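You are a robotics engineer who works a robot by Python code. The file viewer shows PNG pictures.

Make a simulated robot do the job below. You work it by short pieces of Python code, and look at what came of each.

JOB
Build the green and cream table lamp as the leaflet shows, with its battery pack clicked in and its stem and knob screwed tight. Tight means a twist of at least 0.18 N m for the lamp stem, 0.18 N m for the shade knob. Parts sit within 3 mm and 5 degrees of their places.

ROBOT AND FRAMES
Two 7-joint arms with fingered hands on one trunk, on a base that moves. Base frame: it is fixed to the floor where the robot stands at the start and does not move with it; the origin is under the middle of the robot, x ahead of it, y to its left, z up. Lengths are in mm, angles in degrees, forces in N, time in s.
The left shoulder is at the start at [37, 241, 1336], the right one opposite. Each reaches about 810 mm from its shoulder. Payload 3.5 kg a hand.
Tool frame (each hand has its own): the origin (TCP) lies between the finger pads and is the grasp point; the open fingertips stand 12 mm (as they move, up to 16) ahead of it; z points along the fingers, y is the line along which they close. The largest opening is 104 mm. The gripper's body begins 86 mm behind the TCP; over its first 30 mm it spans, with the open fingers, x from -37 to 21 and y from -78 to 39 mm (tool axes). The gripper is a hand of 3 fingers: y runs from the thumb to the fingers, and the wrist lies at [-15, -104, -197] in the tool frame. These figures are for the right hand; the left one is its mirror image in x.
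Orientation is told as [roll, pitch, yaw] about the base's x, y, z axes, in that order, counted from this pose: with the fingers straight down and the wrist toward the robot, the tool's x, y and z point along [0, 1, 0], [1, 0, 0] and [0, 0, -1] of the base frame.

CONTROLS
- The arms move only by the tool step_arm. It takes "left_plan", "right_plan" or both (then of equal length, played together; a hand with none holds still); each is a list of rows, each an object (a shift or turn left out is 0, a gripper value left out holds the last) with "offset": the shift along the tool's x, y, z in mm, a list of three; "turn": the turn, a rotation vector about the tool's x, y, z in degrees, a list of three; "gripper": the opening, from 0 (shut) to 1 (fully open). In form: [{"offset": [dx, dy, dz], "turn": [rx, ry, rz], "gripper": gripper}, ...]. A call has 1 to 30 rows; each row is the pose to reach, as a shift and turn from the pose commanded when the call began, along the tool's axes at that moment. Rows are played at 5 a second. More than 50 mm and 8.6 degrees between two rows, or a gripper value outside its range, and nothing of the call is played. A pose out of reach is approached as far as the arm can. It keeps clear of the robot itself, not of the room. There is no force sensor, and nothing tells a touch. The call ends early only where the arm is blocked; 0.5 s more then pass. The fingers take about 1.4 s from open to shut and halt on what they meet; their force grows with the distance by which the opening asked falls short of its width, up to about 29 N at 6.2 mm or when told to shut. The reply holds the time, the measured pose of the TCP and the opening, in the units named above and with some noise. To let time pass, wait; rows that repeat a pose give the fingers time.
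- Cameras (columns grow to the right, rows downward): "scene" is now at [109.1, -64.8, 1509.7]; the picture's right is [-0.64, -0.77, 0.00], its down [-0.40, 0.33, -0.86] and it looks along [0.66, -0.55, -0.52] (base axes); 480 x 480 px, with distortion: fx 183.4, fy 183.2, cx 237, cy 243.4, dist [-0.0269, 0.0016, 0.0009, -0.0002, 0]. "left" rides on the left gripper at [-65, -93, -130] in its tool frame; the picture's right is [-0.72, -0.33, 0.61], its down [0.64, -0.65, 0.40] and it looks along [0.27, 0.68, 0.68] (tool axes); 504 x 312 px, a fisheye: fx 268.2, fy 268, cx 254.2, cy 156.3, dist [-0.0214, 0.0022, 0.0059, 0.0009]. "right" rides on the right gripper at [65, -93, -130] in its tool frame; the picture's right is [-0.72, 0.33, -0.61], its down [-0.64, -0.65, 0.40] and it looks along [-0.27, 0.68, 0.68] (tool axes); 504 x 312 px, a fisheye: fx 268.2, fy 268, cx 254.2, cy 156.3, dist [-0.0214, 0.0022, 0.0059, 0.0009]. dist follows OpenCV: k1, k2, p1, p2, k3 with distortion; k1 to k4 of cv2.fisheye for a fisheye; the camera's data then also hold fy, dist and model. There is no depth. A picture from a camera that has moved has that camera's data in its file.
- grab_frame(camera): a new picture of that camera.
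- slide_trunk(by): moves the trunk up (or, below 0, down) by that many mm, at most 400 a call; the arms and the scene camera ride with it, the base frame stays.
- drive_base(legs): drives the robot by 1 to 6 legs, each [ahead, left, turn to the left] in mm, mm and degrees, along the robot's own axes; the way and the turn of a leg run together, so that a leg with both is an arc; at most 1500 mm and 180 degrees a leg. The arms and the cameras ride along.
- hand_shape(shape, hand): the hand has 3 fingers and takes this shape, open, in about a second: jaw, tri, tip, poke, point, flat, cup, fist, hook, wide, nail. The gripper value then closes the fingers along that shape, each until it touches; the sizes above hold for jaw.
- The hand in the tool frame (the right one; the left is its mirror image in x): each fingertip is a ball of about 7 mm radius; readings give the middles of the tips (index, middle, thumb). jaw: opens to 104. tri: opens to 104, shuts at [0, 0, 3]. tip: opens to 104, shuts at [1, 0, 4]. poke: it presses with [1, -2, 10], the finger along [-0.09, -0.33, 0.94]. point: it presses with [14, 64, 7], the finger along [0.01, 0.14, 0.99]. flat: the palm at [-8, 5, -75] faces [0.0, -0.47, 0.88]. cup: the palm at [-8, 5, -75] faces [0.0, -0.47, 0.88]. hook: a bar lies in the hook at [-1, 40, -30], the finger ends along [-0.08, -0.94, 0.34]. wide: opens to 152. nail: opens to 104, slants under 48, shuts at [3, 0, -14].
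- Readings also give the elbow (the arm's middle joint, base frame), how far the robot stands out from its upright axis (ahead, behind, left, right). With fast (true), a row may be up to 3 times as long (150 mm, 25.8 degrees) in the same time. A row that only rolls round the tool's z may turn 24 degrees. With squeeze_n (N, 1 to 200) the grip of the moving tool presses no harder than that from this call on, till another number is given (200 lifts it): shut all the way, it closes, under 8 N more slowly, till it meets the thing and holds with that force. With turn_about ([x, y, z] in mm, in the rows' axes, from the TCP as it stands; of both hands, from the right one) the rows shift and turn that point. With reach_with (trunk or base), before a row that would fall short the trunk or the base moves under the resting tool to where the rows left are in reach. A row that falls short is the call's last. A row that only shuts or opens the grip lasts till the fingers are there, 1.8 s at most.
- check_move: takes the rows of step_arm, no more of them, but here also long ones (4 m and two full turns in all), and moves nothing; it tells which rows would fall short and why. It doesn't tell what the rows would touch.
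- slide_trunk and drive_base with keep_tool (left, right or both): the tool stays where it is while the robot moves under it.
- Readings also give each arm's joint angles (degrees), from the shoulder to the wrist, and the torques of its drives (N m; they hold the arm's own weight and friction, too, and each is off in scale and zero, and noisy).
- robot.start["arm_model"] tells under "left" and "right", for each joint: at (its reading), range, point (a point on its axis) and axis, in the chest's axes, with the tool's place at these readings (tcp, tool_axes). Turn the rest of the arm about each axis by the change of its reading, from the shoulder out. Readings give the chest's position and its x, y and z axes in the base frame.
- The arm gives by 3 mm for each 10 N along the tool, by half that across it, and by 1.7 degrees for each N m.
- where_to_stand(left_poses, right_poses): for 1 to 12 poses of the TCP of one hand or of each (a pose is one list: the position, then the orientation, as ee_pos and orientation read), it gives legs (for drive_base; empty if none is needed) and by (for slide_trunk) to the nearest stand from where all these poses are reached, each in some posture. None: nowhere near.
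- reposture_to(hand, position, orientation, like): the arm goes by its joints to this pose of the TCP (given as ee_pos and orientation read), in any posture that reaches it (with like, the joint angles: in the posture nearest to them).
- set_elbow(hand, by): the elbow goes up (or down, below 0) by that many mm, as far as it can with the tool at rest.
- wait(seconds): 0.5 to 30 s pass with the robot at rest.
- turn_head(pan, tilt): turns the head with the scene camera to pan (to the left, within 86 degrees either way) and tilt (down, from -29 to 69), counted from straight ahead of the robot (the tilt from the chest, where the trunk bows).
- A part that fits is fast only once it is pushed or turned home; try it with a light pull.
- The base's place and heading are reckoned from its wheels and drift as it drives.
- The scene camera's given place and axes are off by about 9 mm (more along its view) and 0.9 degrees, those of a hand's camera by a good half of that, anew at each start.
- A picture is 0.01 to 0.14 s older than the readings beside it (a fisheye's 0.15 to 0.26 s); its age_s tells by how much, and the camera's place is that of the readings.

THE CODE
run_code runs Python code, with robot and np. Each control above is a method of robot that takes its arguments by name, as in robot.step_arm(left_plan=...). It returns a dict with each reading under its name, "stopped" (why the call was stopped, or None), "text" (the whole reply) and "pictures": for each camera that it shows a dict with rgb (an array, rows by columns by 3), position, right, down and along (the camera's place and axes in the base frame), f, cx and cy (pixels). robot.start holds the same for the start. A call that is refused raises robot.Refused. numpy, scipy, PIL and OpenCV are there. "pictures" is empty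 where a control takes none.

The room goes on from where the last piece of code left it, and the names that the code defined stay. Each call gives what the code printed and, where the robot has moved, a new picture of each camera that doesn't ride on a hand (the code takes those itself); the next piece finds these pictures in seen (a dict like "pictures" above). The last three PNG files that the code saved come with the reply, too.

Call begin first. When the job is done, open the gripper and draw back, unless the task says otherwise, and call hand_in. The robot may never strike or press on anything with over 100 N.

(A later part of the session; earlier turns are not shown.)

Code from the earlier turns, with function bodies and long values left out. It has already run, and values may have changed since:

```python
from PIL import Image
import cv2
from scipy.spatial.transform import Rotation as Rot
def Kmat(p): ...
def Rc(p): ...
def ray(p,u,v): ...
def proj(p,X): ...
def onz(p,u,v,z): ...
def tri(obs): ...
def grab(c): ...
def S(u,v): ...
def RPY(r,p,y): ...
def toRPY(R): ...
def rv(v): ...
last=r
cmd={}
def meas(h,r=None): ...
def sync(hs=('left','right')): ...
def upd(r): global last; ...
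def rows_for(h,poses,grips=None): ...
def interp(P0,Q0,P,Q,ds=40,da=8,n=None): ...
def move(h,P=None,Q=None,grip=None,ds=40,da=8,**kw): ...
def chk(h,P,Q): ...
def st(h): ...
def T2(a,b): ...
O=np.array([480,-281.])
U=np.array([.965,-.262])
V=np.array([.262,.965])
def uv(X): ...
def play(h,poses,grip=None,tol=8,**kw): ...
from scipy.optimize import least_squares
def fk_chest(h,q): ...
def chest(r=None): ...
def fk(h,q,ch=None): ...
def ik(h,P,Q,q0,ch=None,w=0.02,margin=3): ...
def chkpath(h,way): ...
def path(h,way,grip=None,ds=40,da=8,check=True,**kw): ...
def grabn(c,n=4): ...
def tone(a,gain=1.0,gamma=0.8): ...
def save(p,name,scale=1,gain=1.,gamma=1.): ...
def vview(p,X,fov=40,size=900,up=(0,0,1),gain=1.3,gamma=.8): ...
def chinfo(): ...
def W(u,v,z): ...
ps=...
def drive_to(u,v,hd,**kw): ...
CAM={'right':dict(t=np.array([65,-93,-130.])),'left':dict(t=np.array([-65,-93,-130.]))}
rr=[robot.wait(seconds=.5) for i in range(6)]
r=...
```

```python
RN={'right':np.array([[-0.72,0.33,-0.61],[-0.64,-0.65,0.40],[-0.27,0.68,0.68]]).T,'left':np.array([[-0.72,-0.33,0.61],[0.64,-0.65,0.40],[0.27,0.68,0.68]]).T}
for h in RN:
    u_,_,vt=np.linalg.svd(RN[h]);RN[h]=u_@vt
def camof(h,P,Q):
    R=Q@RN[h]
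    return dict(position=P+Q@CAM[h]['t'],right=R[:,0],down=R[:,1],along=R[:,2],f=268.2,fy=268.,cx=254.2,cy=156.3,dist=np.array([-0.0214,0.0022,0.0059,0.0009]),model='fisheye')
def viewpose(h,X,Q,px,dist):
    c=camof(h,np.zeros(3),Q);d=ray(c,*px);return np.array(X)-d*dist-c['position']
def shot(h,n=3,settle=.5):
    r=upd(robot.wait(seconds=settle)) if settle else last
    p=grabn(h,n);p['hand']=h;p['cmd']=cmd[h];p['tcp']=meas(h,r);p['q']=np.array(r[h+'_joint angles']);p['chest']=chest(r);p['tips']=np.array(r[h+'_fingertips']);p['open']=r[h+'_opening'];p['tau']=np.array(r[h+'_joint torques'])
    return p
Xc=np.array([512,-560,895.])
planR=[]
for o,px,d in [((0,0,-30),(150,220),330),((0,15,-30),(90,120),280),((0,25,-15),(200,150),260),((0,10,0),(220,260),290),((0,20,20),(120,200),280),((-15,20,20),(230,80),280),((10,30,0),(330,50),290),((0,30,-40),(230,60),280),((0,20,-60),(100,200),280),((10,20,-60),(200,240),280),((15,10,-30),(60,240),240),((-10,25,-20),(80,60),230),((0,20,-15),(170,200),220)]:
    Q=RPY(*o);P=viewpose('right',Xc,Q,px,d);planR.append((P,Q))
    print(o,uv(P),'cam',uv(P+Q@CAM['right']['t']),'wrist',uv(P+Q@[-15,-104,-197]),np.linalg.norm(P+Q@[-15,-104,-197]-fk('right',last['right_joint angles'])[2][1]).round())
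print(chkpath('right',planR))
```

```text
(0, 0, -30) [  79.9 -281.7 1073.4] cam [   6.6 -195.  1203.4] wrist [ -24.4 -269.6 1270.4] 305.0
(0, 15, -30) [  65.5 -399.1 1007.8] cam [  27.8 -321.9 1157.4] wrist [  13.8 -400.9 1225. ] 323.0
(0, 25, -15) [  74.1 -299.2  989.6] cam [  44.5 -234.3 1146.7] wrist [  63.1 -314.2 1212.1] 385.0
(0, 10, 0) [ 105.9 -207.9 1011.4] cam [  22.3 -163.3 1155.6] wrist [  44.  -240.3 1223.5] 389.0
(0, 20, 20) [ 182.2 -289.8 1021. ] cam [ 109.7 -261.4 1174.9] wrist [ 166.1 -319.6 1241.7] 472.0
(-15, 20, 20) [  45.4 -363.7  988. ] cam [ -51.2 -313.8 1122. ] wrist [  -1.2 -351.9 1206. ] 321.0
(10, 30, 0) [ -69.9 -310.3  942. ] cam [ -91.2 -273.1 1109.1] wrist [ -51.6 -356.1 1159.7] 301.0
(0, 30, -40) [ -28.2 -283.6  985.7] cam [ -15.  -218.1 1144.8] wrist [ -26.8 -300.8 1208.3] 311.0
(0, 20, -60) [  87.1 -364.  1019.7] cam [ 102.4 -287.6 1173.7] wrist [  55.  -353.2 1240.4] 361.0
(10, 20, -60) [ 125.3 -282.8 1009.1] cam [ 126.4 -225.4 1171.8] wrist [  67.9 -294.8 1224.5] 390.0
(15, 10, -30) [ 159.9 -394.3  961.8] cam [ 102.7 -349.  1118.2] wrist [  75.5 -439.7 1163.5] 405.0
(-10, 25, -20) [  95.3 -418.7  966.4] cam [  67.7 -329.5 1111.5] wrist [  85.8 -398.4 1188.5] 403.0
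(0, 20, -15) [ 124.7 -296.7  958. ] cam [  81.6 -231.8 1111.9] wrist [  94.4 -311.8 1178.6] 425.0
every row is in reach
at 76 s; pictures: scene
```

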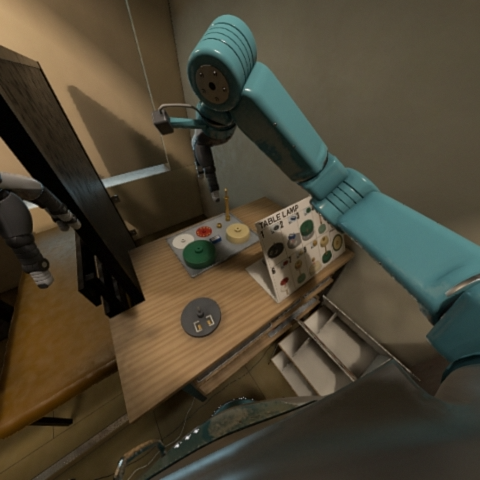

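```python
def handpts(h,P,Q):
    s=1 if h=='right' else -1
    L=np.array([[6,66,8],[-11,66,8],[0,-66,8],[0,0,0],[0,70,-50],[0,-68,-60],[65,-93,-130],[-15,-104,-197.]])*[s,1,1]
    return P+L@Q.T
def liftplan(h,X,specs,zmin=985):
    out=[]
    for o,px,d in specs:
        Q=RPY(*o)
        while True:
            P=viewpose(h,X,Q,px,d)
            if handpts(h,P,Q)[:,2].min()>=zmin: break
            d+=5
        hp=np.array([uv(x) for x in handpts(h,P,Q)]);print(o,d,uv(P),'vmin',hp[:,1].min().round(),'vmax',hp[:,1].max().round(),'umax',hp[:,0].max().round());out.append((P,Q))
    return out
planR=liftplan('right',Xc,[((0,0,-30),(150,220),330),((0,15,-30),(110,140),280),((0,25,-15),(200,150),260),((0,10,0),(220,260),290),((0,20,20),(120,200),280),((-15,20,20),(230,80),280),((5,35,0),(300,70),290),((0,30,-40),(230,80),280),((0,20,-60),(100,200),280),((10,20,-60),(200,240),280),((10,10,-30),(100,250),240),((-10,25,-20),(130,100),230),((0,20,-15),(170,200),220)])
path('left',[(W(120,60,1300),RPY(0,0,-15))]);st('left')
dataR=[]
for P,Q in planR:
    path('right',[(P,Q)]);p=shot('right');dataR.append(p)
    print('cmd-tcp',p['tcp'][0]-P,'cam-nom',p['position']-camof('right',P,Q)['position'],'elbow',uv(np.array(last['right_elbow'])))
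def mosaic(ims,name,cols=3,scale=1):
    h_,w_=ims[0].shape[:2];rows=-(-len(ims)//cols);M=np.zeros((rows*h_,cols*w_,3),np.uint8)
    for i,a in enumerate(ims): M[i//cols*h_:(i//cols+1)*h_,i%cols*w_:(i%cols+1)*w_]=a
    im=Image.fromarray(M)
    if scale!=1: im=im.resize((int(im.width*scale),int(im.height*scale)),Image.LANCZOS)
    im.save(name)
mosaic([tone(p['rgb'],1.1,.9) for p in dataR],'a.png')
```

```text
(0, 0, -30) 330 [  79.9 -281.7 1073.4] vmin -309.0 vmax -195.0 umax 148.0
(0, 15, -30) 280 [  72.3 -371.3 1014.6] vmin -398.0 vmax -294.0 umax 150.0
(0, 25, -15) 295 [  66.1 -295.6 1023.5] vmin -311.0 vmax -231.0 umax 151.0
(0, 10, 0) 290 [ 105.9 -207.9 1011.4] vmin -240.0 vmax -163.0 umax 181.0
(0, 20, 20) 280 [ 182.2 -289.8 1021. ] vmin -327.0 vmax -242.0 umax 250.0
(-15, 20, 20) 315 [  26.  -370.3 1016.4] vmin -409.0 vmax -312.0 umax 86.0
(5, 35, 0) 350 [ -62.4 -313.5 1031.7] vmin -338.0 vmax -262.0 umax 22.0
(0, 30, -40) 320 [ -24.  -269.1 1029.1] vmin -305.0 vmax -204.0 umax 54.0
(0, 20, -60) 280 [  87.1 -364.  1019.7] vmin -422.0 vmax -288.0 umax 146.0
(10, 20, -60) 290 [ 126.1 -281.5 1019. ] vmin -346.0 vmax -224.0 umax 179.0
(10, 10, -30) 270 [ 157.3 -357.  1008.8] vmin -387.0 vmax -300.0 umax 230.0
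(-10, 25, -20) 280 [  78.9 -367.1 1024.4] vmin -384.0 vmax -278.0 umax 164.0
(0, 20, -15) 280 [ 118.6 -288.7 1017.1] vmin -304.0 vmax -224.0 umax 202.0
left pos [ 612.2 -252.6 1299.7] rpy [ -0.1   0.1 -15.1] open 103.5 q [ 105.1   81.4  -56.   143.7   92.1 -107.2   73.5] elbow [548.1, 36.9, 1369.6] t 79.2
cmd-tcp [ 4.1 -1.6  3.3] cam-nom [ 3.  -0.1  4.1] elbow [ -31.6 -548.1 1260.8]
cmd-tcp [0.4 0.5 0.4] cam-nom [-0.6  0.4  1.4] elbow [-100.9 -626.5 1252.4]
cmd-tcp [-0.4  0.7  1.2] cam-nom [-0.5  2.5  0.8] elbow [ -48.2 -571.9 1251.2]
cmd-tcp [-0.7 -1.   1.8] cam-nom [-1.9 -0.4  1.6] elbow [ -19.7 -514.7 1243.2]
cmd-tcp [-0.4 -1.2 -0.9] cam-nom [-1.3 -1.3 -0.4] elbow [ -19.9 -530.7 1273.7]
cmd-tcp [1.2 0.7 2.4] cam-nom [0.1 0.4 2.7] elbow [ -88.7 -624.8 1282.7]
cmd-tcp [0.5 0.8 1.9] cam-nom [1.6 0.5 2.1] elbow [ -77.6 -612.  1259.3]
cmd-tcp [ 1.9 -1.3  0.7] cam-nom [0.9 0.3 2.6] elbow [ -50.2 -566.4 1243.5]
cmd-tcp [-0.1 -1.8  1.4] cam-nom [-0.5  0.2  2. ] elbow [ -70.9 -603.5 1259. ]
cmd-tcp [1.5 0.1 0.9] cam-nom [0.8 1.3 1.7] elbow [ -41.2 -552.  1241.9]
cmd-tcp [ 0.5 -0.3  1.9] cam-nom [0.3 0.8 1.6] elbow [ -78.5 -612.4 1265.3]
cmd-tcp [ 2.  -0.5  0.6] cam-nom [ 1.  -0.   0.9] elbow [ -56.2 -592.  1293.3]
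cmd-tcp [ 0.7 -1.1  3.1] cam-nom [-1.   1.5  2.4] elbow [ -30.8 -555.4 1277.4]
at 112 s; pictures: scene, a.png
```

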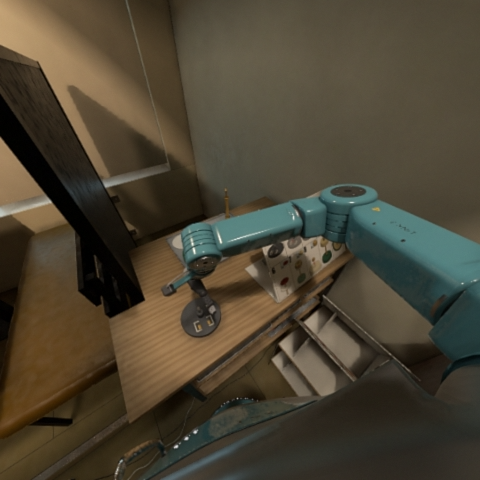

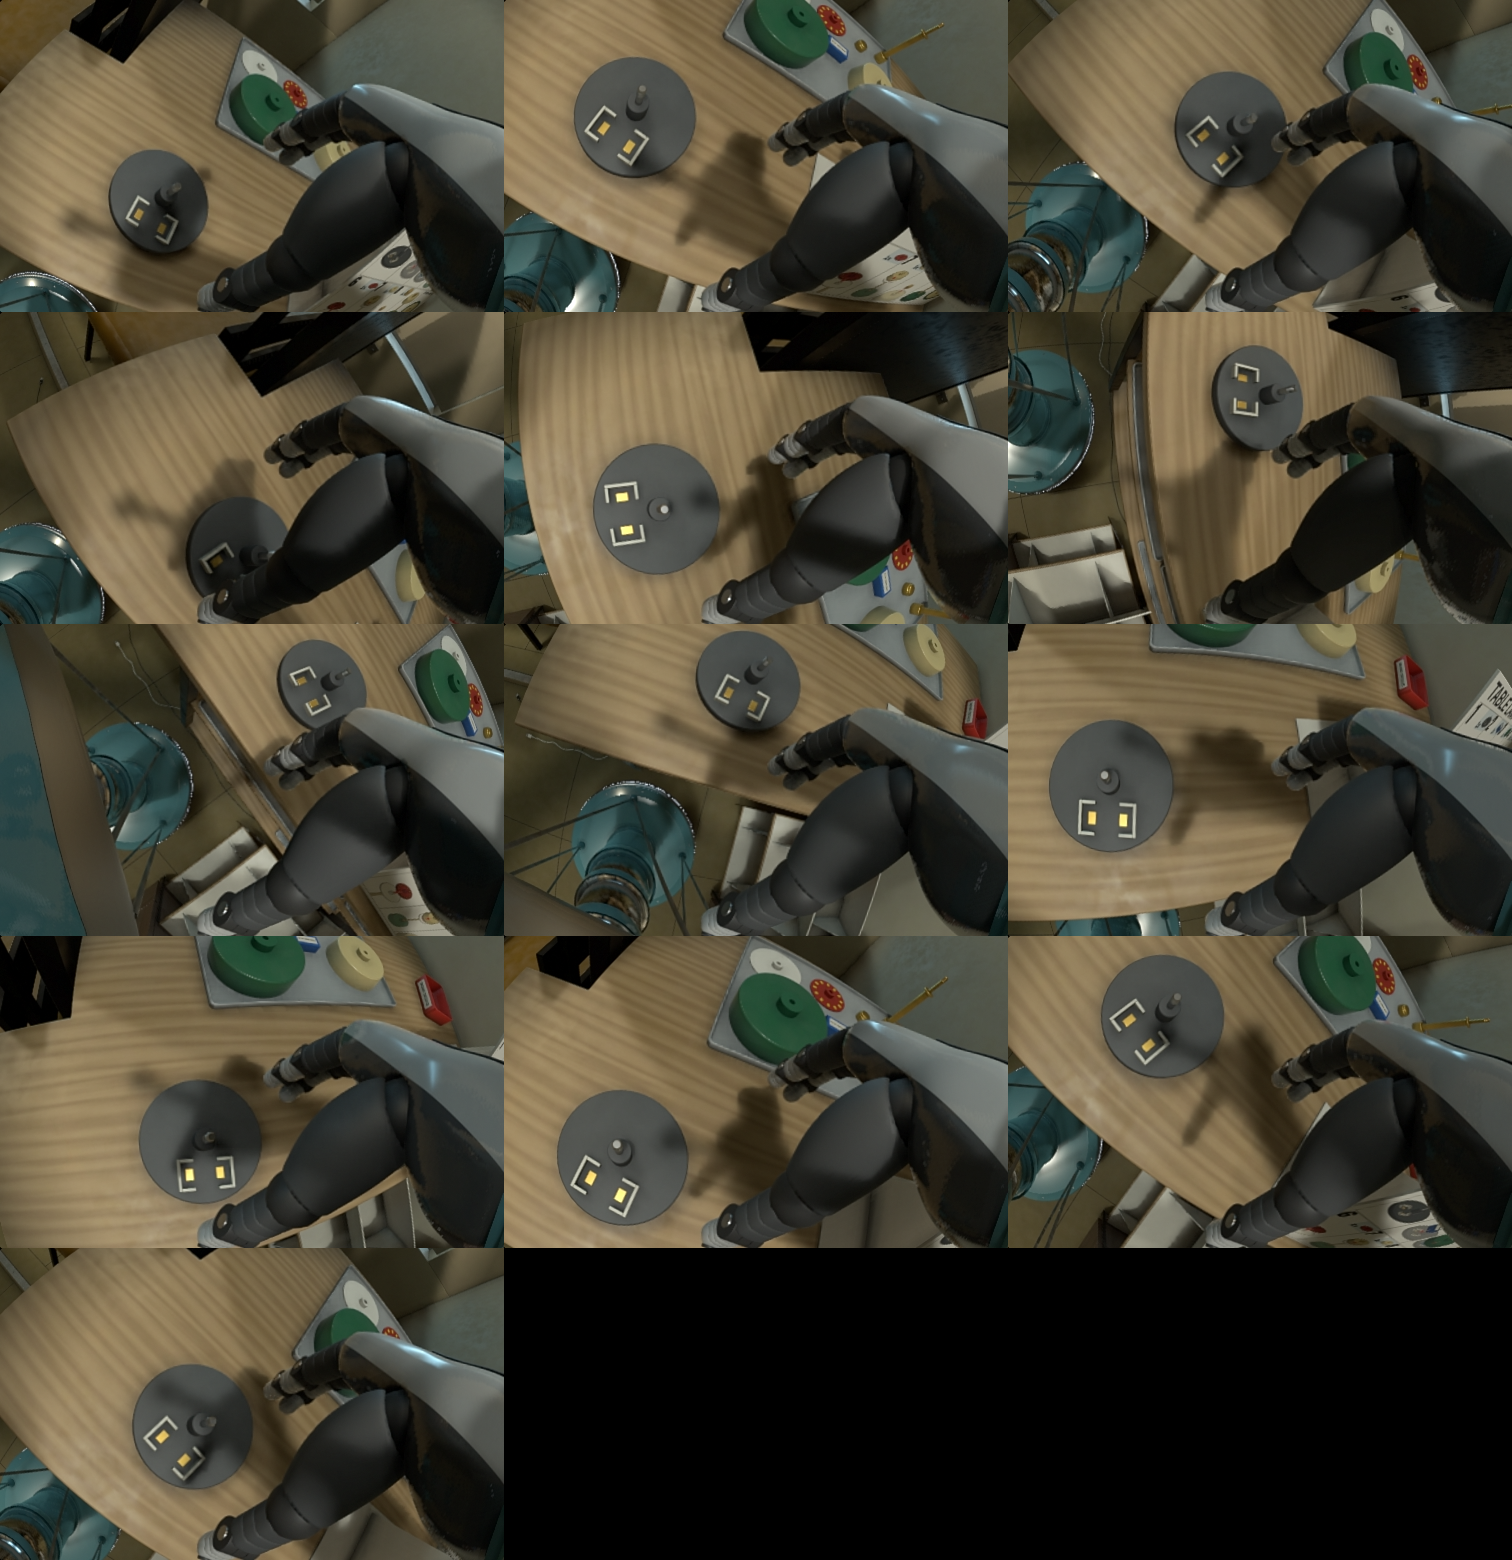

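```python
from scipy import ndimage as ndi
def goldblobs(p,X,rad=45):
    a=p['rgb'];c=proj(p,X)[0]
    y=(a[...,0]-a[...,2]); s=y/(a[...,0]+8)
    m=(s>0.5)&(a[...,0]>30)
    yy,xx=np.mgrid[:a.shape[0],:a.shape[1]]
    m&=np.hypot(xx-c[0],yy-c[1])<rad
    lab,n=ndi.label(m);out=[]
    for i in range(1,n+1):
        k=lab==i
        if 25<k.sum()<300:
            kd=ndi.binary_dilation(k,iterations=2)
            # luminance-independent-ish soft weight
            w=np.clip(y/np.percentile(y[k],60),0,1)*kd; w=np.clip((w-.2)/.6,0,1)
            out.append(np.array([(w*xx).sum(),(w*yy).sum()])/w.sum())
    return out
def contacts(p,A,B):
    bl=goldblobs(p,(A+B)/2,rad=np.linalg.norm(proj(p,A)[0]-proj(p,B)[0])*.5+18)
    if len(bl)!=2: return None
    d=proj(p,A)[0]-proj(p,B)[0]
    return np.array(bl if (bl[0]-bl[1])@d>0 else bl[::-1])
cA=np.array([520,-540,895.]);cB=np.array([511,-572,895.])
obsR=[]
for p in dataR:
    c=contacts(p,cA,cB);print(None if c is None else c.ravel())
    if c is not None: obsR.append((p,c))
def src_pose(p,src):
    h=p['hand']
    if src=='cmd': return p['cmd']
    if src=='tcp': return p['tcp']
    if src=='fk': return fk(h,p['q'],p['chest'])[:2]
    if src=='cam':
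        Q=Rc(p)@RN[h].T; return p['position']-Q@CAM[h]['t'],Q
def camx(h,P,Q,x):
    c=camof(h,P,Q);R=Q@RN[h]@rv(x[3:6]);c['position']=c['position']+Q@x[:3];c['right'],c['down'],c['along']=R.T;return c
def fitcal(obs,src):
    def f(x): return np.concatenate([(proj(camx(p['hand'],*src_pose(p,src),x),x[6:].reshape(2,3))-c).ravel() for p,c in obs]+[x[:3]/4*.3,x[3:6]/.6*.3])
    s=least_squares(f,np.r_[np.zeros(6),cA,cB]);res=s.fun[:-6]
    sd=np.sqrt(np.diag(np.linalg.inv(s.jac.T@s.jac)))*res.std()
    print(src,'rms',res.std().round(2),np.round(s.x,2).tolist(),'sd',np.round(sd,2).tolist());return s
for src in('cmd','tcp','fk','cam'): s=fitcal(obsR,src)
```

```text
[138.4 213.8 161.3 228. ]
[ 99.4 127.8 124.6 146.3]
[194.7 135.2 214.2 158.2]
None
None
[234.1  65.5 233.3  92.4]
[301.1  56.5 313.1  79. ]
[224.2  68.5 248.4  81.4]
None
None
None
[120.8  84.  139.9 109.1]
[161.8 188.3 183.6 211.7]
cmd rms 0.75 [-2.09, 8.39, 12.54, -0.23, -0.26, -0.4, 519.9, -549.17, 889.65, 507.02, -578.64, 889.56] sd [3.46, 1.72, 1.64, 0.52, 0.58, 0.23, 0.91, 0.79, 2.21, 0.86, 0.76, 2.18]
tcp rms 0.4 [5.97, 5.74, 9.93, -1.45, 1.19, -0.78, 518.9, -550.32, 896.87, 505.75, -579.29, 898.22] sd [1.82, 0.88, 0.87, 0.27, 0.31, 0.12, 0.48, 0.42, 1.18, 0.46, 0.41, 1.17]
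fk rms 0.27 [-1.48, 5.29, 12.14, -0.42, 0.34, -0.55, 518.66, -551.09, 895.56, 505.75, -580.28, 896.05] sd [1.22, 0.6, 0.58, 0.18, 0.21, 0.08, 0.32, 0.28, 0.78, 0.3, 0.27, 0.77]
cam rms 0.46 [-5.1, 6.97, 7.4, -0.53, -0.98, -0.8, 518.54, -549.67, 895.5, 505.62, -579.2, 895.7] sd [2.11, 1.05, 0.98, 0.31, 0.35, 0.14, 0.55, 0.48, 1.35, 0.52, 0.46, 1.34]
at 112 s; pictures: none, as the robot has not moved
```

```python
xr=np.array([-1.48,5.29,12.14,-0.42,0.34,-0.55])
def withcam(p,c):
    q=dict(p);q.update({k:c[k] for k in('position','right','down','along')});return q
def cal0(p): return withcam(p,camx(p['hand'],*src_pose(p,'fk'),xr))
mosaic([vview(cal0(dataR[i]),[540,-578,910],34,700,gain=1.4)['rgb'] for i in(1,5,11,12)],'a.png',2)
```

```text
at 112 s; pictures: a.png
```

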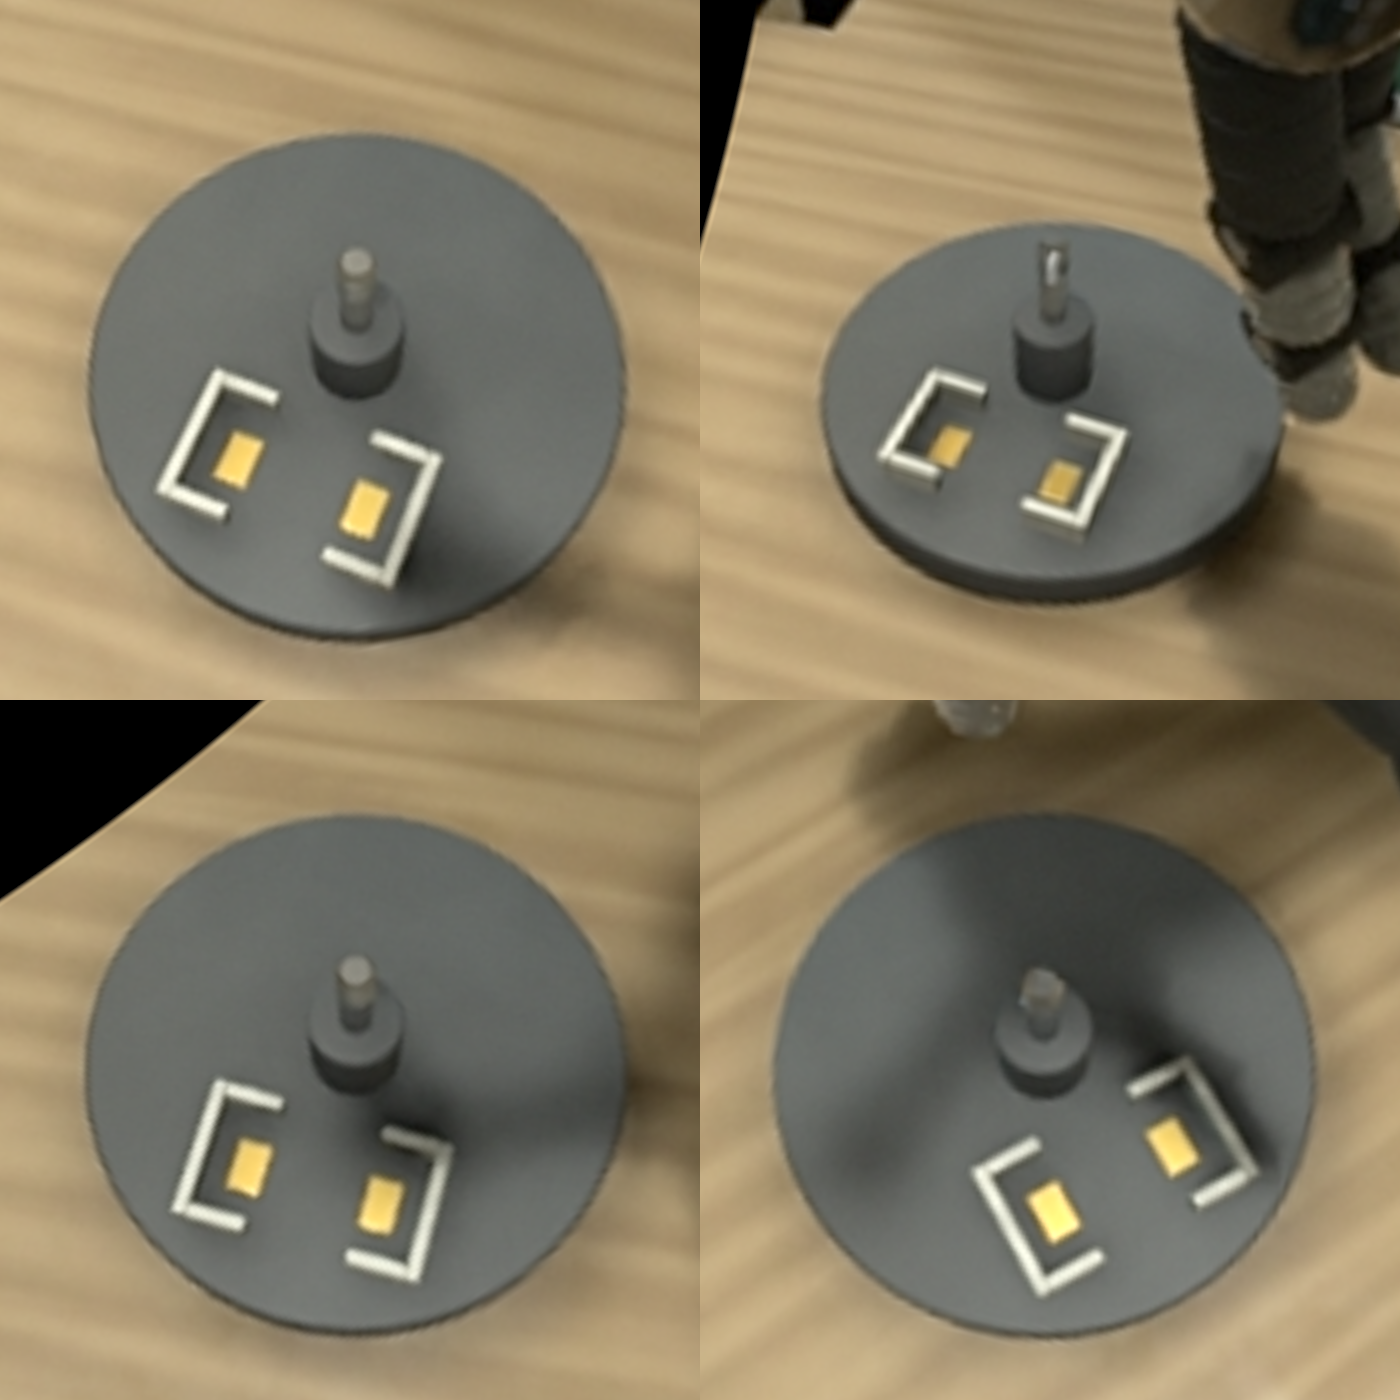

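```python
def samp(img,pts):
    pts=np.asarray(pts,np.float32);sh=pts.shape[:-1];q=pts.reshape(1,-1,2)
    out=np.concatenate([cv2.remap(img.astype(np.float32),q[:,i:i+30000,0],q[:,i:i+30000,1],cv2.INTER_CUBIC,borderMode=cv2.BORDER_REPLICATE) for i in range(0,q.shape[1],30000)],1)
    return out.reshape(sh+img.shape[2:])
def lum(p): return p['rgb']@np.array([.3,.55,.15],np.float32)
def esearch(img,c,n,w,sign=0,sig=.6):
    ts=np.arange(-w-1.5,w+1.51,.25);S_=samp(img,c[:,None]+ts[None,:,None]*n[:,None])
    g=ndi.gaussian_filter1d(S_,sig/.25,axis=1,order=1)*4
    g=np.linalg.norm(g,axis=2) if g.ndim==3 else (np.abs(g) if sign==0 else g*sign)
    k=np.argmax(g[:,6:-6],1)+6;i=np.arange(len(c));a,b,d=g[i,k-1],g[i,k],g[i,k+1]
    ok=(b>=a)&(b>=d)&(b>0);off=np.where(ok,.5*(a-d)/(a-2*b+d-1e-9),0)
    return c+(ts[k]+off*.25)[:,None]*n,np.where(ok,b,0)
def inimg(p,c,m=4):
    H,Wd=p['rgb'].shape[:2];return (c[:,0]>m)&(c[:,0]<Wd-1-m)&(c[:,1]>m)&(c[:,1]<H-1-m)
HM={}
m=np.zeros((312,504),np.uint8);cv2.fillPoly(m,[np.array([[258,135],[300,103],[355,78],[504,110],[504,312],[190,312],[192,280],[225,255],[275,222],[285,190],[305,172],[275,172]])],1);HM['right']=m>0;HM['left']=HM['right'][:,::-1]
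def nothand(p,c):
    ci=np.clip(np.round(c).astype(int),0,[503,311]);return ~HM[p['hand']][ci[:,1],ci[:,0]]
def circ(c,R,z,ph): return np.c_[c[0]+R*np.cos(ph),c[1]+R*np.sin(ph),np.zeros(len(ph))+z]
def normals(p,X,X2,Xout):
    a=proj(p,X);t=proj(p,X2)-a;n=np.c_[t[:,1],-t[:,0]];n/=np.linalg.norm(n,axis=1)[:,None]+1e-12
    s=np.sign(((proj(p,Xout)-a)*n).sum(1));return a,n*s[:,None]
PH=np.linspace(0,2*np.pi,72,endpoint=False)
def plate_edges(p,c,R,zt,zb,w):
    facing=((p['position'][:2]-circ(c,R,0,PH)[:,:2])*np.c_[np.cos(PH),np.sin(PH)]).sum(1)>0
    z=np.where(facing,zb,zt)
    a,n=normals(p,circ(c,R,z,PH),circ(c,R,z,PH+.01),circ(c,R+1,z,PH))
    A=p['rgb'];ch=(A[...,0]-A[...,2])/(A.sum(2)+10)
    m,s=esearch(ch,a,n,w,1,.8)
    m2,s2=esearch(A[...,0],m,n,1.,1)
    ok=inimg(p,a)&nothand(p,a)&(s>.02)&(s2>3)
    return PH[ok],facing[ok],m2[ok],n[ok]
def goldpt(p,X):
    c=proj(p,X)[0];A=p['rgb'];y=A[...,0]-A[...,2]
    if not(inimg(p,c[None],10)[0] and nothand(p,c[None])[0]): return None
    yy,xx=np.mgrid[:312,:504];rad=np.hypot(xx-c[0],yy-c[1])<11*280/np.linalg.norm(X-p['position'])
    top=np.percentile(y[rad],88);w=np.clip((y/top-.25)/.5,0,1)*rad
    if top<15: return None
    return np.array([(w*xx).sum(),(w*yy).sum()])/w.sum()
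def redpt(p,X):
    c=proj(p,X)[0];A=p['rgb']
    ring=proj(p,circ(X,36,X[2],PH))
    if not(inimg(p,ring,2).all() and nothand(p,ring).all()): return None
    return c
cA=np.array([518.66,-551.09,895.8]);cB=np.array([505.75,-580.28,895.8])
G=dict(c=np.array([545,-581.]),R=66.,zt=895.,zb=885.)
cams=[cal0(p) for p in dataR]
def BA(data,cams,G,x0,src,w,sp=1.,sr=.12,verbose=True):
    E=[plate_edges(c,G['c'],G['R'],G['zt'],G['zb'],w) for c in cams]
    GP=[[goldpt(c,X) if abs((X-c['position'])[2])/np.linalg.norm(X-c['position'])>.78 else None for X in(cA,cB)] for c in cams]
    SP=[src_pose(p,src) for p in data];N=len(data)
    def cam_i(x,i):
        d=x[17+6*i:23+6*i];return camx(data[i]['hand'],SP[i][0]+d[:3],rv(d[3:])@SP[i][1],x[:6])
    def f(x,parts=False):
        out=[];o2=[]
        for i in range(N):
            c=cam_i(x,i);ph,fa,m,n=E[i]
            out.append(((proj(c,circ(x[6:8],x[8],np.where(fa,x[10],x[9]),ph))-m)*n).sum(1)/.5)
            for k in range(2):
                if GP[i][k] is not None: o2.append((proj(c,x[11+3*k:14+3*k])[0]-GP[i][k])/.15)
        pr=np.r_[x[:3]/8,x[3:6]/.6,(x[17:].reshape(-1,6)/([sp]*3+[sr]*3)).ravel()]
        if parts: return np.concatenate(out)*.5,np.concatenate(o2)*.15
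        return np.r_[np.concatenate(out),np.concatenate(o2),pr]
    s=least_squares(f,np.r_[x0,G['c'],G['R'],G['zt'],G['zb'],cA,cB,np.zeros(6*N)],loss='soft_l1',f_scale=1.5,max_nfev=25)
    x=s.x;e1,e2=f(x,True);sd=np.sqrt(np.diag(np.linalg.inv(s.jac.T@s.jac)))
    if verbose: print(src,'cost',round(s.cost,1),'edge',np.median(abs(e1)).round(2),'pt',e2.std().round(2),'\n mount',np.round(x[:6],2).tolist(),np.round(sd[:6],2).tolist(),'\n geo',np.round(x[6:17],2).tolist(),'dev',np.round(x[17:].reshape(-1,6).std(0),2).tolist())
    return x,[withcam(data[i],cam_i(x,i)) for i in range(N)],dict(c=x[6:8],R=x[8],zt=x[9],zb=x[10])
x,cams,G=BA(dataR,cams,G,xr,'fk',6)
x,cams,G=BA(dataR,cams,G,x[:6],'fk',2)
for src in('cmd','tcp','cam'): BA(dataR,cams,G,x[:6],src,2)
```

```text
fk cost 28.2 edge 0.09 pt 0.04 
 mount [-2.73, 6.65, 10.14, -0.48, -0.06, -0.44] [1.0, 1.17, 1.7, 0.17, 0.15, 0.17] 
 geo [544.2, -579.84, 65.96, 894.55, 881.06, 519.63, -551.36, 895.4, 506.69, -580.65, 895.52] dev [0.36, 0.43, 0.5, 0.02, 0.02, 0.03]
fk cost 26.5 edge 0.08 pt 0.05 
 mount [-2.86, 6.61, 10.44, -0.45, -0.06, -0.45] [1.0, 1.17, 1.7, 0.17, 0.15, 0.17] 
 geo [544.17, -579.86, 66.0, 894.28, 883.17, 519.56, -551.38, 895.09, 506.63, -580.69, 895.22] dev [0.39, 0.41, 0.51, 0.02, 0.02, 0.02]
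cmd cost 38.8 edge 0.09 pt 0.05 
 mount [-1.83, 6.53, 10.87, -0.33, -0.07, -0.47] [1.05, 1.24, 1.91, 0.17, 0.15, 0.18] 
 geo [544.31, -578.19, 66.58, 890.04, 866.14, 519.42, -549.56, 891.03, 506.46, -579.15, 891.06] dev [0.81, 0.7, 0.98, 0.03, 0.05, 0.04]
tcp cost 31.4 edge 0.08 pt 0.05 
 mount [-3.18, 5.62, 8.53, -0.43, -0.19, -0.38] [1.03, 1.23, 1.85, 0.17, 0.15, 0.18] 
 geo [543.65, -579.36, 65.98, 896.03, 872.63, 519.07, -550.92, 896.89, 506.12, -580.22, 896.91] dev [0.68, 0.54, 0.59, 0.03, 0.02, 0.03]
cam cost 28.6 edge 0.08 pt 0.04 
 mount [-2.51, 6.58, 9.05, -0.58, -0.3, -0.57] [1.01, 1.18, 1.7, 0.17, 0.15, 0.18] 
 geo [543.72, -578.65, 66.05, 895.43, 874.12, 519.12, -550.19, 896.34, 506.18, -579.52, 896.47] dev [0.55, 0.62, 0.47, 0.02, 0.02, 0.02]
at 112 s; pictures: none, as the robot has not moved
```

```python
_src0=src_pose
def src_pose(p,src):
    if src=='avg':
        L=[_src0(p,s) for s in('fk','tcp','cam')];w=[.5,.25,.25]
        return np.average([a for a,b in L],0,w),Rot.from_matrix([b for a,b in L]).mean(w).as_matrix()
    return _src0(p,src)
xa,camsA,GA=BA(dataR,cams,G,x[:6],'avg',2,sp=.6,sr=.08)
xf,camsF,GF=BA(dataR,cams,G,x[:6],'fk',2,sp=.6,sr=.08)
for s_ in('tcp','cam','cmd'):
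    d=np.array([np.r_[src_pose(p,s_)[0]-src_pose(p,'fk')[0],Rot.from_matrix(src_pose(p,s_)[1]@src_pose(p,'fk')[1].T).as_rotvec(degrees=True)] for p in dataR]);print(s_,'-fk',np.round(d.mean(0),2).tolist(),np.round(d.std(0),2).tolist())
print(np.array([p['chest'][0] for p in dataR]))
MX={'right':xa[:6],'left':np.zeros(6)}
def overlay(p,curves,name=None,scale=3,box=None,gain=1.3,gamma=.8,ret=False):
    H,Wd=p['rgb'].shape[:2];box=box or (0,0,Wd,H);box=[int(b) for b in box]
    M=np.array([[scale,0,(-box[0]+.5)*scale-.5],[0,scale,(-box[1]+.5)*scale-.5]],float)
    im=tone(cv2.warpAffine(p['rgb'].astype(np.float32),M,((box[2]-box[0])*scale,(box[3]-box[1])*scale),flags=cv2.INTER_CUBIC),gain,gamma).copy()
    cols=[(255,0,0),(0,255,255),(255,0,255),(255,255,0),(0,255,0),(80,80,255)]
    for k,X in enumerate(curves):
        X=np.atleast_2d(X);c=proj(p,X) if X.shape[1]==3 else X
        for q in c@M[:,:2].T+M[:,2]:
            if np.all(np.abs(q)<1e5): cv2.circle(im,(int(round(q[0]*16)),int(round(q[1]*16))),20,cols[k%6],-1,cv2.LINE_AA,4)
    if name: Image.fromarray(im).save(name)
    if ret: return im
def ball(p,X,r):
    a=X-p['position'];a/=np.linalg.norm(a);e=np.cross(a,[0,0,1.]);e/=np.linalg.norm(e);g=np.cross(a,e)
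    return X+r*(np.cos(PH[::2])[:,None]*e+np.sin(PH[::2])[:,None]*g)
def cal(p,src='avg'): return withcam(p,camx(p['hand'],*src_pose(p,src),MX[p['hand']]))
p=cal(dataR[4]);P,Q=src_pose(p,'avg');tips=np.mean([d['tips'] for d in dataR],0);print(tips)
overlay(p,[ball(p,P+Q@t,7) for t in tips],'a.png',4,(170,100,350,312))
planL=liftplan('left',Xc,[((0,0,-30),(350,220),330),((0,15,-30),(400,140),280),((0,25,-45),(300,150),260),((0,10,-60),(330,230),290),((0,20,-80),(390,200),280),((15,20,-80),(280,80),280),((-5,35,-60),(210,60),290),((0,30,-20),(280,80),280),((0,20,0),(400,200),280),((-10,20,0),(330,220),280),((-10,10,-30),(400,250),240),((10,25,-40),(380,100),230),((0,20,-45),(340,200),220)])
```

```text
avg cost 30.8 edge 0.09 pt 0.05 
 mount [-2.86, 6.63, 9.92, -0.5, -0.17, -0.48] [0.76, 0.81, 1.12, 0.14, 0.12, 0.12] 
 geo [543.97, -579.47, 66.04, 894.45, 873.46, 519.35, -551.01, 895.37, 506.42, -580.33, 895.48] dev [0.37, 0.35, 0.3, 0.02, 0.01, 0.01]
fk cost 33.0 edge 0.09 pt 0.05 
 mount [-2.8, 6.89, 10.8, -0.47, -0.06, -0.48] [0.77, 0.82, 1.13, 0.14, 0.12, 0.12] 
 geo [544.24, -579.93, 66.04, 893.69, 874.43, 519.61, -551.45, 894.55, 506.69, -580.77, 894.69] dev [0.36, 0.38, 0.43, 0.01, 0.02, 0.01]
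tcp -fk [-0.11, 0.11, -0.19, -0.02, 0.01, -0.03] [0.73, 0.68, 0.91, 0.07, 0.05, 0.08]
cam -fk [-0.35, 0.55, 0.5, -0.08, -0.14, -0.07] [0.49, 0.6, 0.85, 0.12, 0.08, 0.07]
cmd -fk [-0.96, 0.58, -1.64, 0.09, 0.09, 0.05] [1.15, 0.94, 1.13, 0.09, 0.15, 0.11]
[[ 201.7 -381.1 1340. ]
 [ 201.7 -381.1 1340.2]
 [ 201.5 -381.2 1340.2]
 [ 201.7 -381.6 1339. ]
 [ 201.6 -381.4 1338.9]
 [ 202.3 -380.  1340.6]
 [ 202.1 -381.5 1339.2]
 [ 202.1 -381.5 1339.2]
 [ 202.3 -381.5 1338.7]
 [ 202.2 -381.4 1338.9]
 [ 202.5 -381.4 1341.3]
 [ 202.4 -381.5 1341.3]
 [ 201.6 -380.6 1339.4]]
[[  5.8  58.5   3. ]
 [-11.6  58.5   3.9]
 [  0.4 -58.5   0.1]]
(0, 0, -30) 330 [  85.9 -237.3 1070.2] vmin -276.0 vmax -196.0 umax 154.0
(0, 15, -30) 280 [ 132.4 -148.3 1014.6] vmin -197.0 vmax -121.0 umax 210.0
(0, 25, -45) 295 [  79.8 -215.2 1021.2] vmin -257.0 vmax -184.0 umax 153.0
(0, 10, -60) 290 [ 112.6 -268.2 1027.7] vmin -323.0 vmax -209.0 umax 168.0
(0, 20, -80) 280 [ 188.  -274.8 1020.9] vmin -350.0 vmax -216.0 umax 223.0
(15, 20, -80) 315 [  91.7 -127.8 1017.4] vmin -208.0 vmax -68.0 umax 129.0
(-5, 35, -60) 355 [ -15.4 -118.7 1032.6] vmin -176.0 vmax -78.0 umax 49.0
(0, 30, -20) 315 [   0.  -189.2 1025. ] vmin -253.0 vmax -175.0 umax 85.0
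(0, 20, 0) 280 [ 136.6 -170.9 1020.5] vmin -245.0 vmax -145.0 umax 217.0
(-10, 20, 0) 290 [ 119.7 -226.  1021.6] vmin -276.0 vmax -187.0 umax 197.0
(-10, 10, -30) 270 [ 191.3 -208.9 1009.8] vmin -232.0 vmax -144.0 umax 268.0
(10, 25, -40) 280 [ 136.3 -155.5 1024.5] vmin -219.0 vmax -128.0 umax 209.0
(0, 20, -45) 280 [ 132.  -243.2 1017.4] vmin -284.0 vmax -211.0 umax 204.0
at 112 s; pictures: a.png
```

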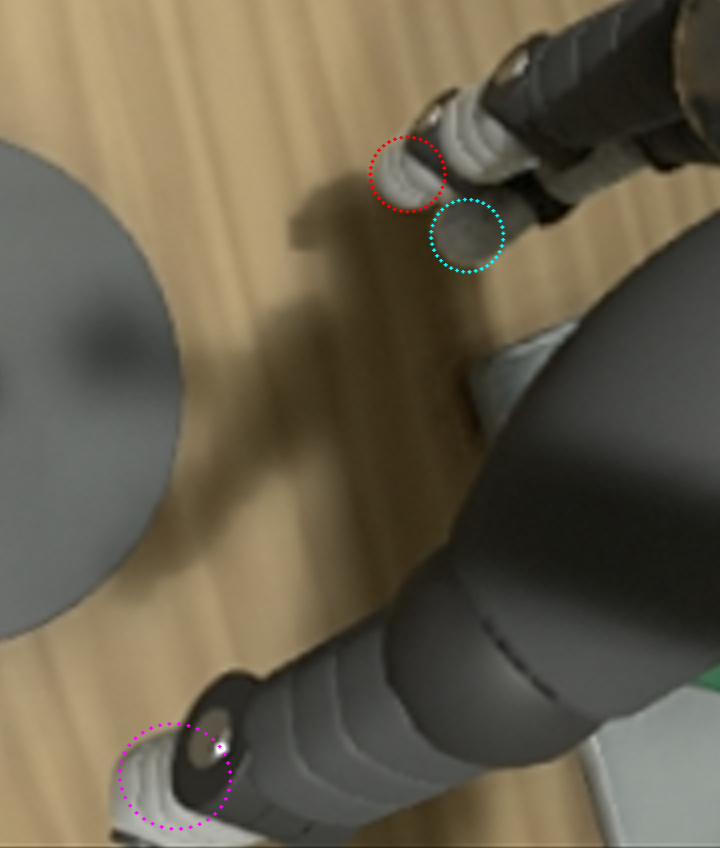

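```python
PARK={'right':(W(190,-470,1320),RPY(0,0,-35)),'left':(W(130,40,1280),RPY(0,0,-20))}
path('right',[(W(150,-330,1200),RPY(0,0,-30)),PARK['right']]);st('right');print(uv(np.array(last['right_elbow'])))
print(chkpath('left',[(W(130,-100,1230),RPY(0,0,-30))]+planL))
path('left',[(W(130,-100,1230),RPY(0,0,-30))])
dataL=[]
for P,Q in planL:
    t=chkpath('left',[(P,Q)])
    if not t.startswith('every'): print('skip',t);continue
    path('left',[(P,Q)]);p=shot('left');dataL.append(p)
    print('cmd-tcp',p['tcp'][0]-P,'elbow',uv(np.array(last['left_elbow'])))
mosaic([tone(p['rgb'],1.1,.9) for p in dataL],'a.png')
```

```text
right pos [ 541.1 -784.3 1322.5] rpy [  0.3   0.1 -34.8] open 95.3 q [107.9  38.3 -76.3  99.7  72.4 -94.6  62.2] elbow [215.8, -863.5, 1412.0] t 116.7
[-102.3 -631.3 1412. ]
left hand would fall short: row 1, 2, 3 (row 1: joint 4 at its end (1 is at the shoulder); short by 165.0 mm and 14.0 degrees; another posture of the arm reaches the last pose; with reach_with the robot looks for a place from which the rows are in reach)
Traceback (most recent call last):
  File "code28", line 5, in <module>
    path('left',[(W(130,-100,1230),RPY(0,0,-30))])
    ~~~~^^^^^^^^^^^^^^^^^^^^^^^^^^^^^^^^^^^^^^^^^^
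  File "code12", line 7, in path
    if not t.startswith('every row'): raise RuntimeError(t)
                                      ^^^^^^^^^^^^^^^^^^^^^
RuntimeError: left hand would fall short: row 1 (row 1: joint 4 at its end (1 is at the shoulder); short by 165.0 mm and 14.0 degrees; another posture of the arm reaches the last pose; with reach_with the robot looks for a place from which the rows are in reach)
at 117 s; pictures: scene
```

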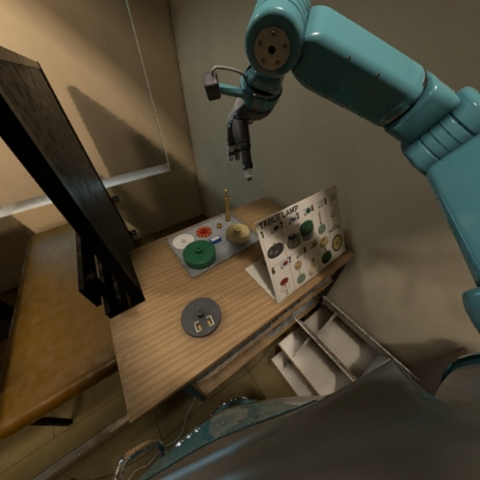

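```python
way=[(W(170,20,1300),RPY(0,0,-20)),(W(190,-140,1270),RPY(0,0,-30)),(W(140,-230,1130),RPY(0,0,-30))]
print(chkpath('left',way+planL))
path('left',way)
dataL=[]
for P,Q in planL:
    t=chkpath('left',[(P,Q)])
    if not t.startswith('every'): print('skip',t);continue
    path('left',[(P,Q)]);p=shot('left');dataL.append(p)
    print('cmd-tcp',p['tcp'][0]-P,'elbow',uv(np.array(last['left_elbow'])))
mosaic([tone(p['rgb'],1.1,.9) for p in dataL],'a.png')
```

```text
every row is in reach
cmd-tcp [-2.   0.7 -0.3] elbow [ 138.2   38.1 1274.2]
cmd-tcp [-1.1 -1.7 -1.8] elbow [ 122.7  154.  1265.9]
cmd-tcp [ 0.8  0.6 -2.1] elbow [ 135.8   78.7 1268.5]
cmd-tcp [-0.4  1.6 -1.7] elbow [ 136.9   62.8 1268. ]
cmd-tcp [-1.1 -0.3 -4.7] elbow [ 139.7   30.6 1281.4]
cmd-tcp [ 0.1 -2.  -2.9] elbow [ 131.3  141.1 1293.9]
cmd-tcp [-2.4 -1.  -0.4] elbow [ 127.7  141.6 1273.3]
cmd-tcp [-0.6 -0.  -2. ] elbow [ 133.3   76.7 1256.7]
cmd-tcp [ 0.4  0.5 -1.1] elbow [ 132.9  113.6 1274. ]
cmd-tcp [ 0.2 -0.6 -0.4] elbow [ 135.1   90.5 1256.7]
cmd-tcp [ 1.7  0.2 -1. ] elbow [ 127.8  130.6 1274.1]
cmd-tcp [ 1.8 -1.  -0.2] elbow [ 142.   102.6 1312.4]
cmd-tcp [ 0.8 -0.4 -0.5] elbow [ 140.9   59.8 1292.9]
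at 155 s; pictures: scene, a.png
```

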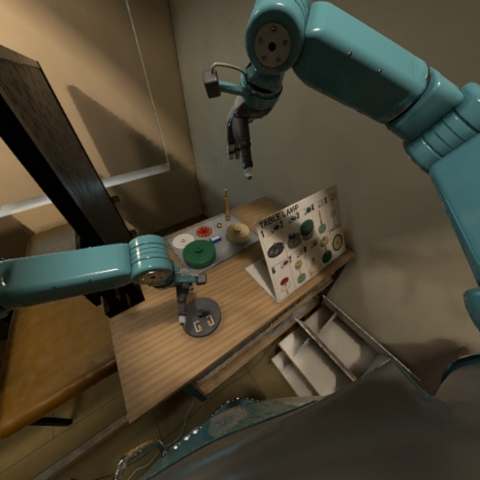

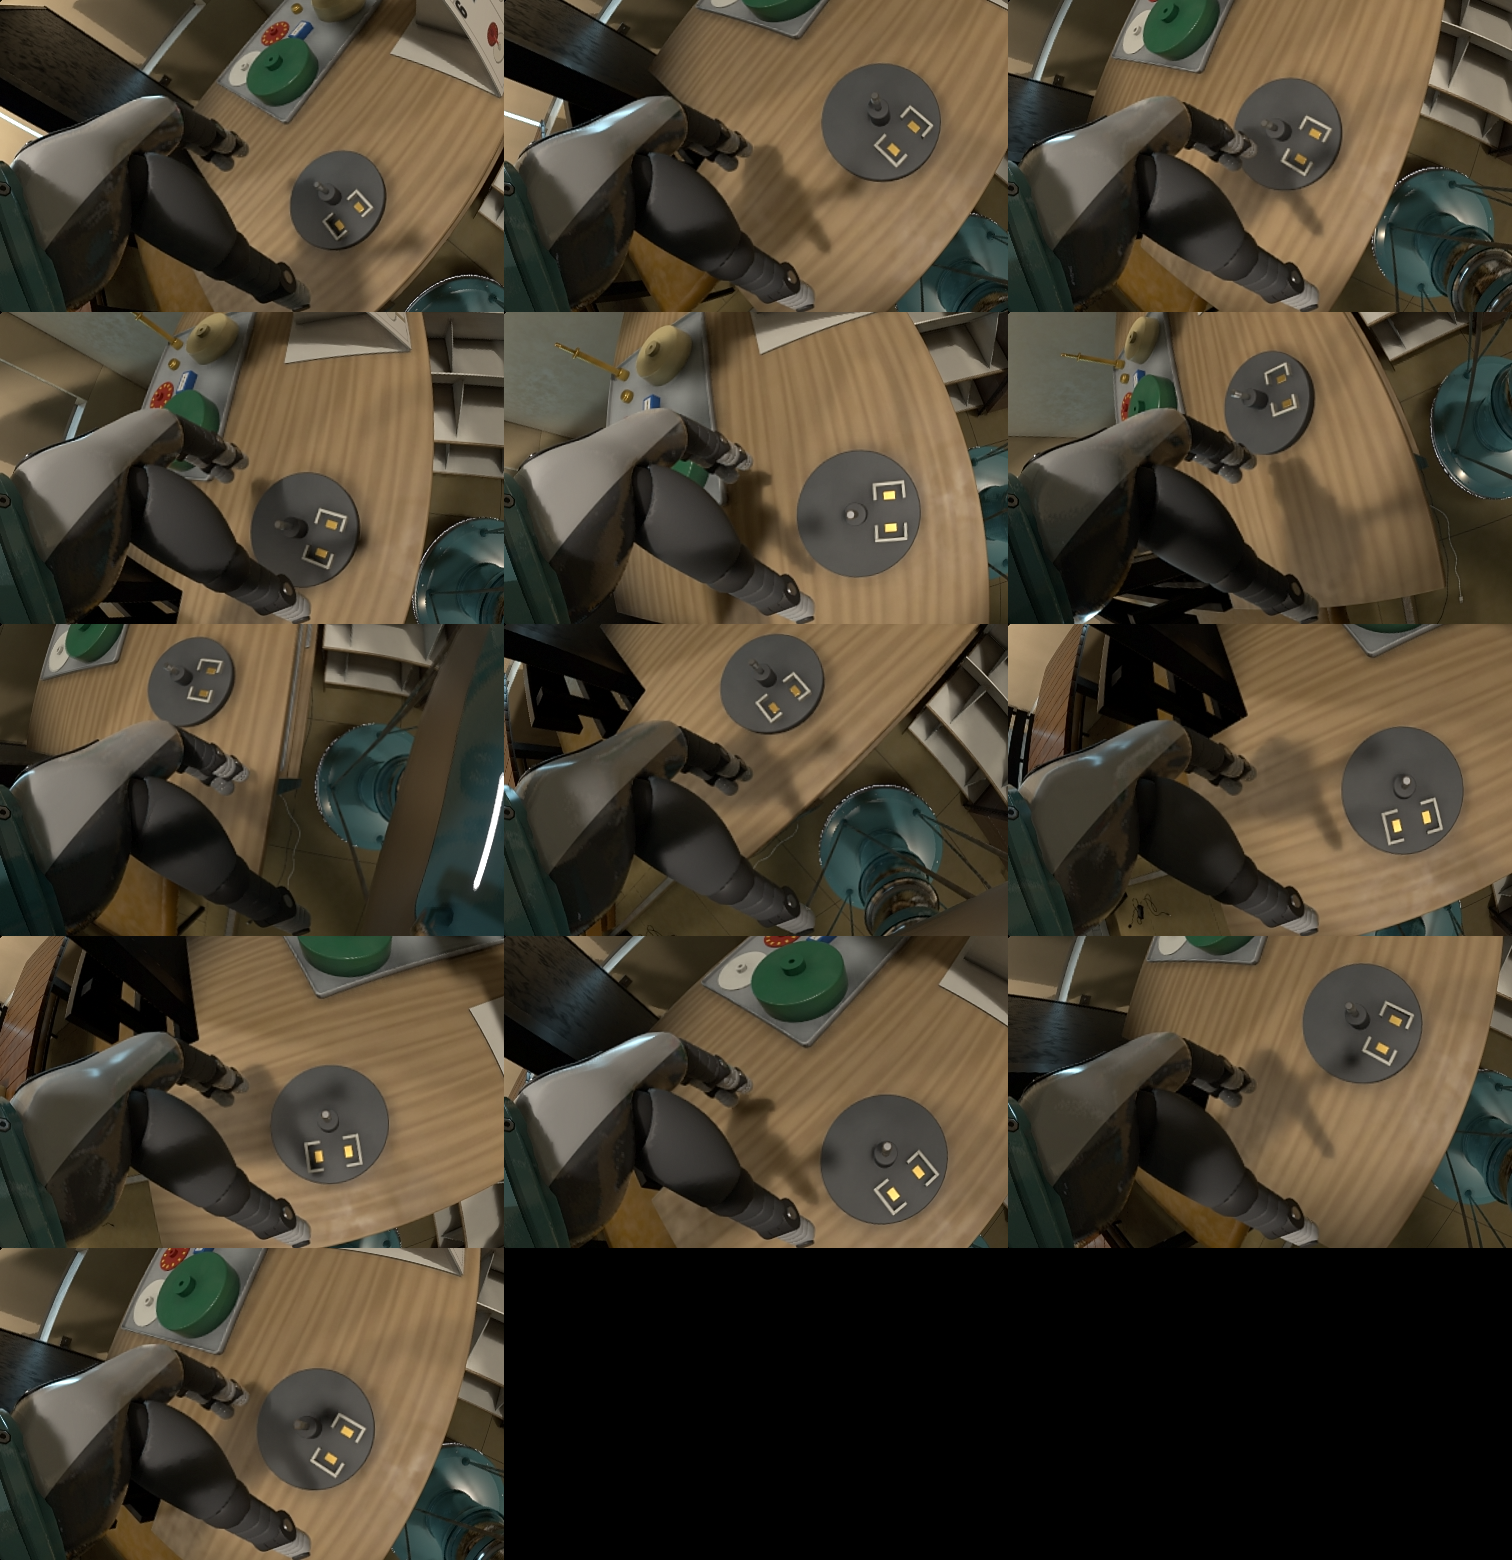

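```python
m=np.zeros((312,504),np.uint8);cv2.fillPoly(m,[np.array([[254,140],[215,115],[165,88],[0,120],[0,312],[318,312],[312,275],[285,252],[235,225],[215,190],[200,172],[245,177]])],1);HM['left']=m>0
obsL=[(p,c) for p in dataL for c in [contacts(p,cA,cB)] if c is not None];print(len(obsL))
def f(x): return np.concatenate([(proj(camx('left',*src_pose(p,'avg'),x),[cA,cB])-c).ravel() for p,c in obsL]+[x[:3]/8*.3,x[3:6]/.6*.3])
s=least_squares(f,np.zeros(6));print(np.round(s.x,2).tolist(),s.fun.std())
MX['left']=s.x;G=dict(c=np.array([544,-579.5]),R=66.,zt=894.4,zb=882.)
camsL=[cal(p) for p in dataL]
xl,camsL,GL=BA(dataL,camsL,G,s.x,'avg',4,sp=.6,sr=.08)
xl,camsL,GL=BA(dataL,camsL,GL,xl[:6],'avg',2,sp=.6,sr=.08)
MX['left']=xl[:6]
for s_ in('tcp','cam','cmd'):
    d=np.array([np.r_[src_pose(p,s_)[0]-src_pose(p,'fk')[0],Rot.from_matrix(src_pose(p,s_)[1]@src_pose(p,'fk')[1].T).as_rotvec(degrees=True)] for p in dataL]);print(s_,'-fk',np.round(d.mean(0),2).tolist(),np.round(d.std(0),2).tolist())
p=cal(dataL[4]);P,Q=src_pose(p,'avg')
overlay(p,[ball(p,P+Q@t,7) for t in p['tips']]+[circ(G['c'],66,894.4,PH)],'a.png',4,(170,100,440,312))
```

```text
13
[-0.3, 1.13, -0.41, 0.02, 0.32, -0.39] 0.5506345602960792
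avg cost 34.3 edge 0.1 pt 0.1 
 mount [-0.13, 3.41, -1.56, -0.27, 0.37, -0.4] [0.88, 0.87, 1.18, 0.15, 0.15, 0.13] 
 geo [545.1, -579.68, 66.11, 894.43, 883.48, 520.44, -551.19, 894.3, 507.3, -580.6, 895.42] dev [0.39, 0.38, 0.22, 0.01, 0.01, 0.01]
avg cost 37.7 edge 0.1 pt 0.12 
 mount [0.11, 3.35, -1.44, -0.24, 0.39, -0.42] [0.88, 0.87, 1.2, 0.15, 0.15, 0.13] 
 geo [545.09, -579.63, 66.11, 894.39, 879.54, 520.45, -551.15, 894.05, 507.29, -580.58, 895.23] dev [0.4, 0.39, 0.21, 0.01, 0.01, 0.01]
tcp -fk [0.68, -0.0, -0.0, -0.01, 0.0, 0.04] [0.98, 0.66, 0.8, 0.05, 0.09, 0.08]
cam -fk [1.06, -0.37, -0.48, -0.14, -0.2, 0.08] [0.69, 0.84, 0.7, 0.1, 0.11, 0.15]
cmd -fk [0.83, 0.26, 1.47, -0.04, -0.06, -0.05] [0.51, 0.53, 1.23, 0.12, 0.12, 0.16]
at 155 s; pictures: a.png
```

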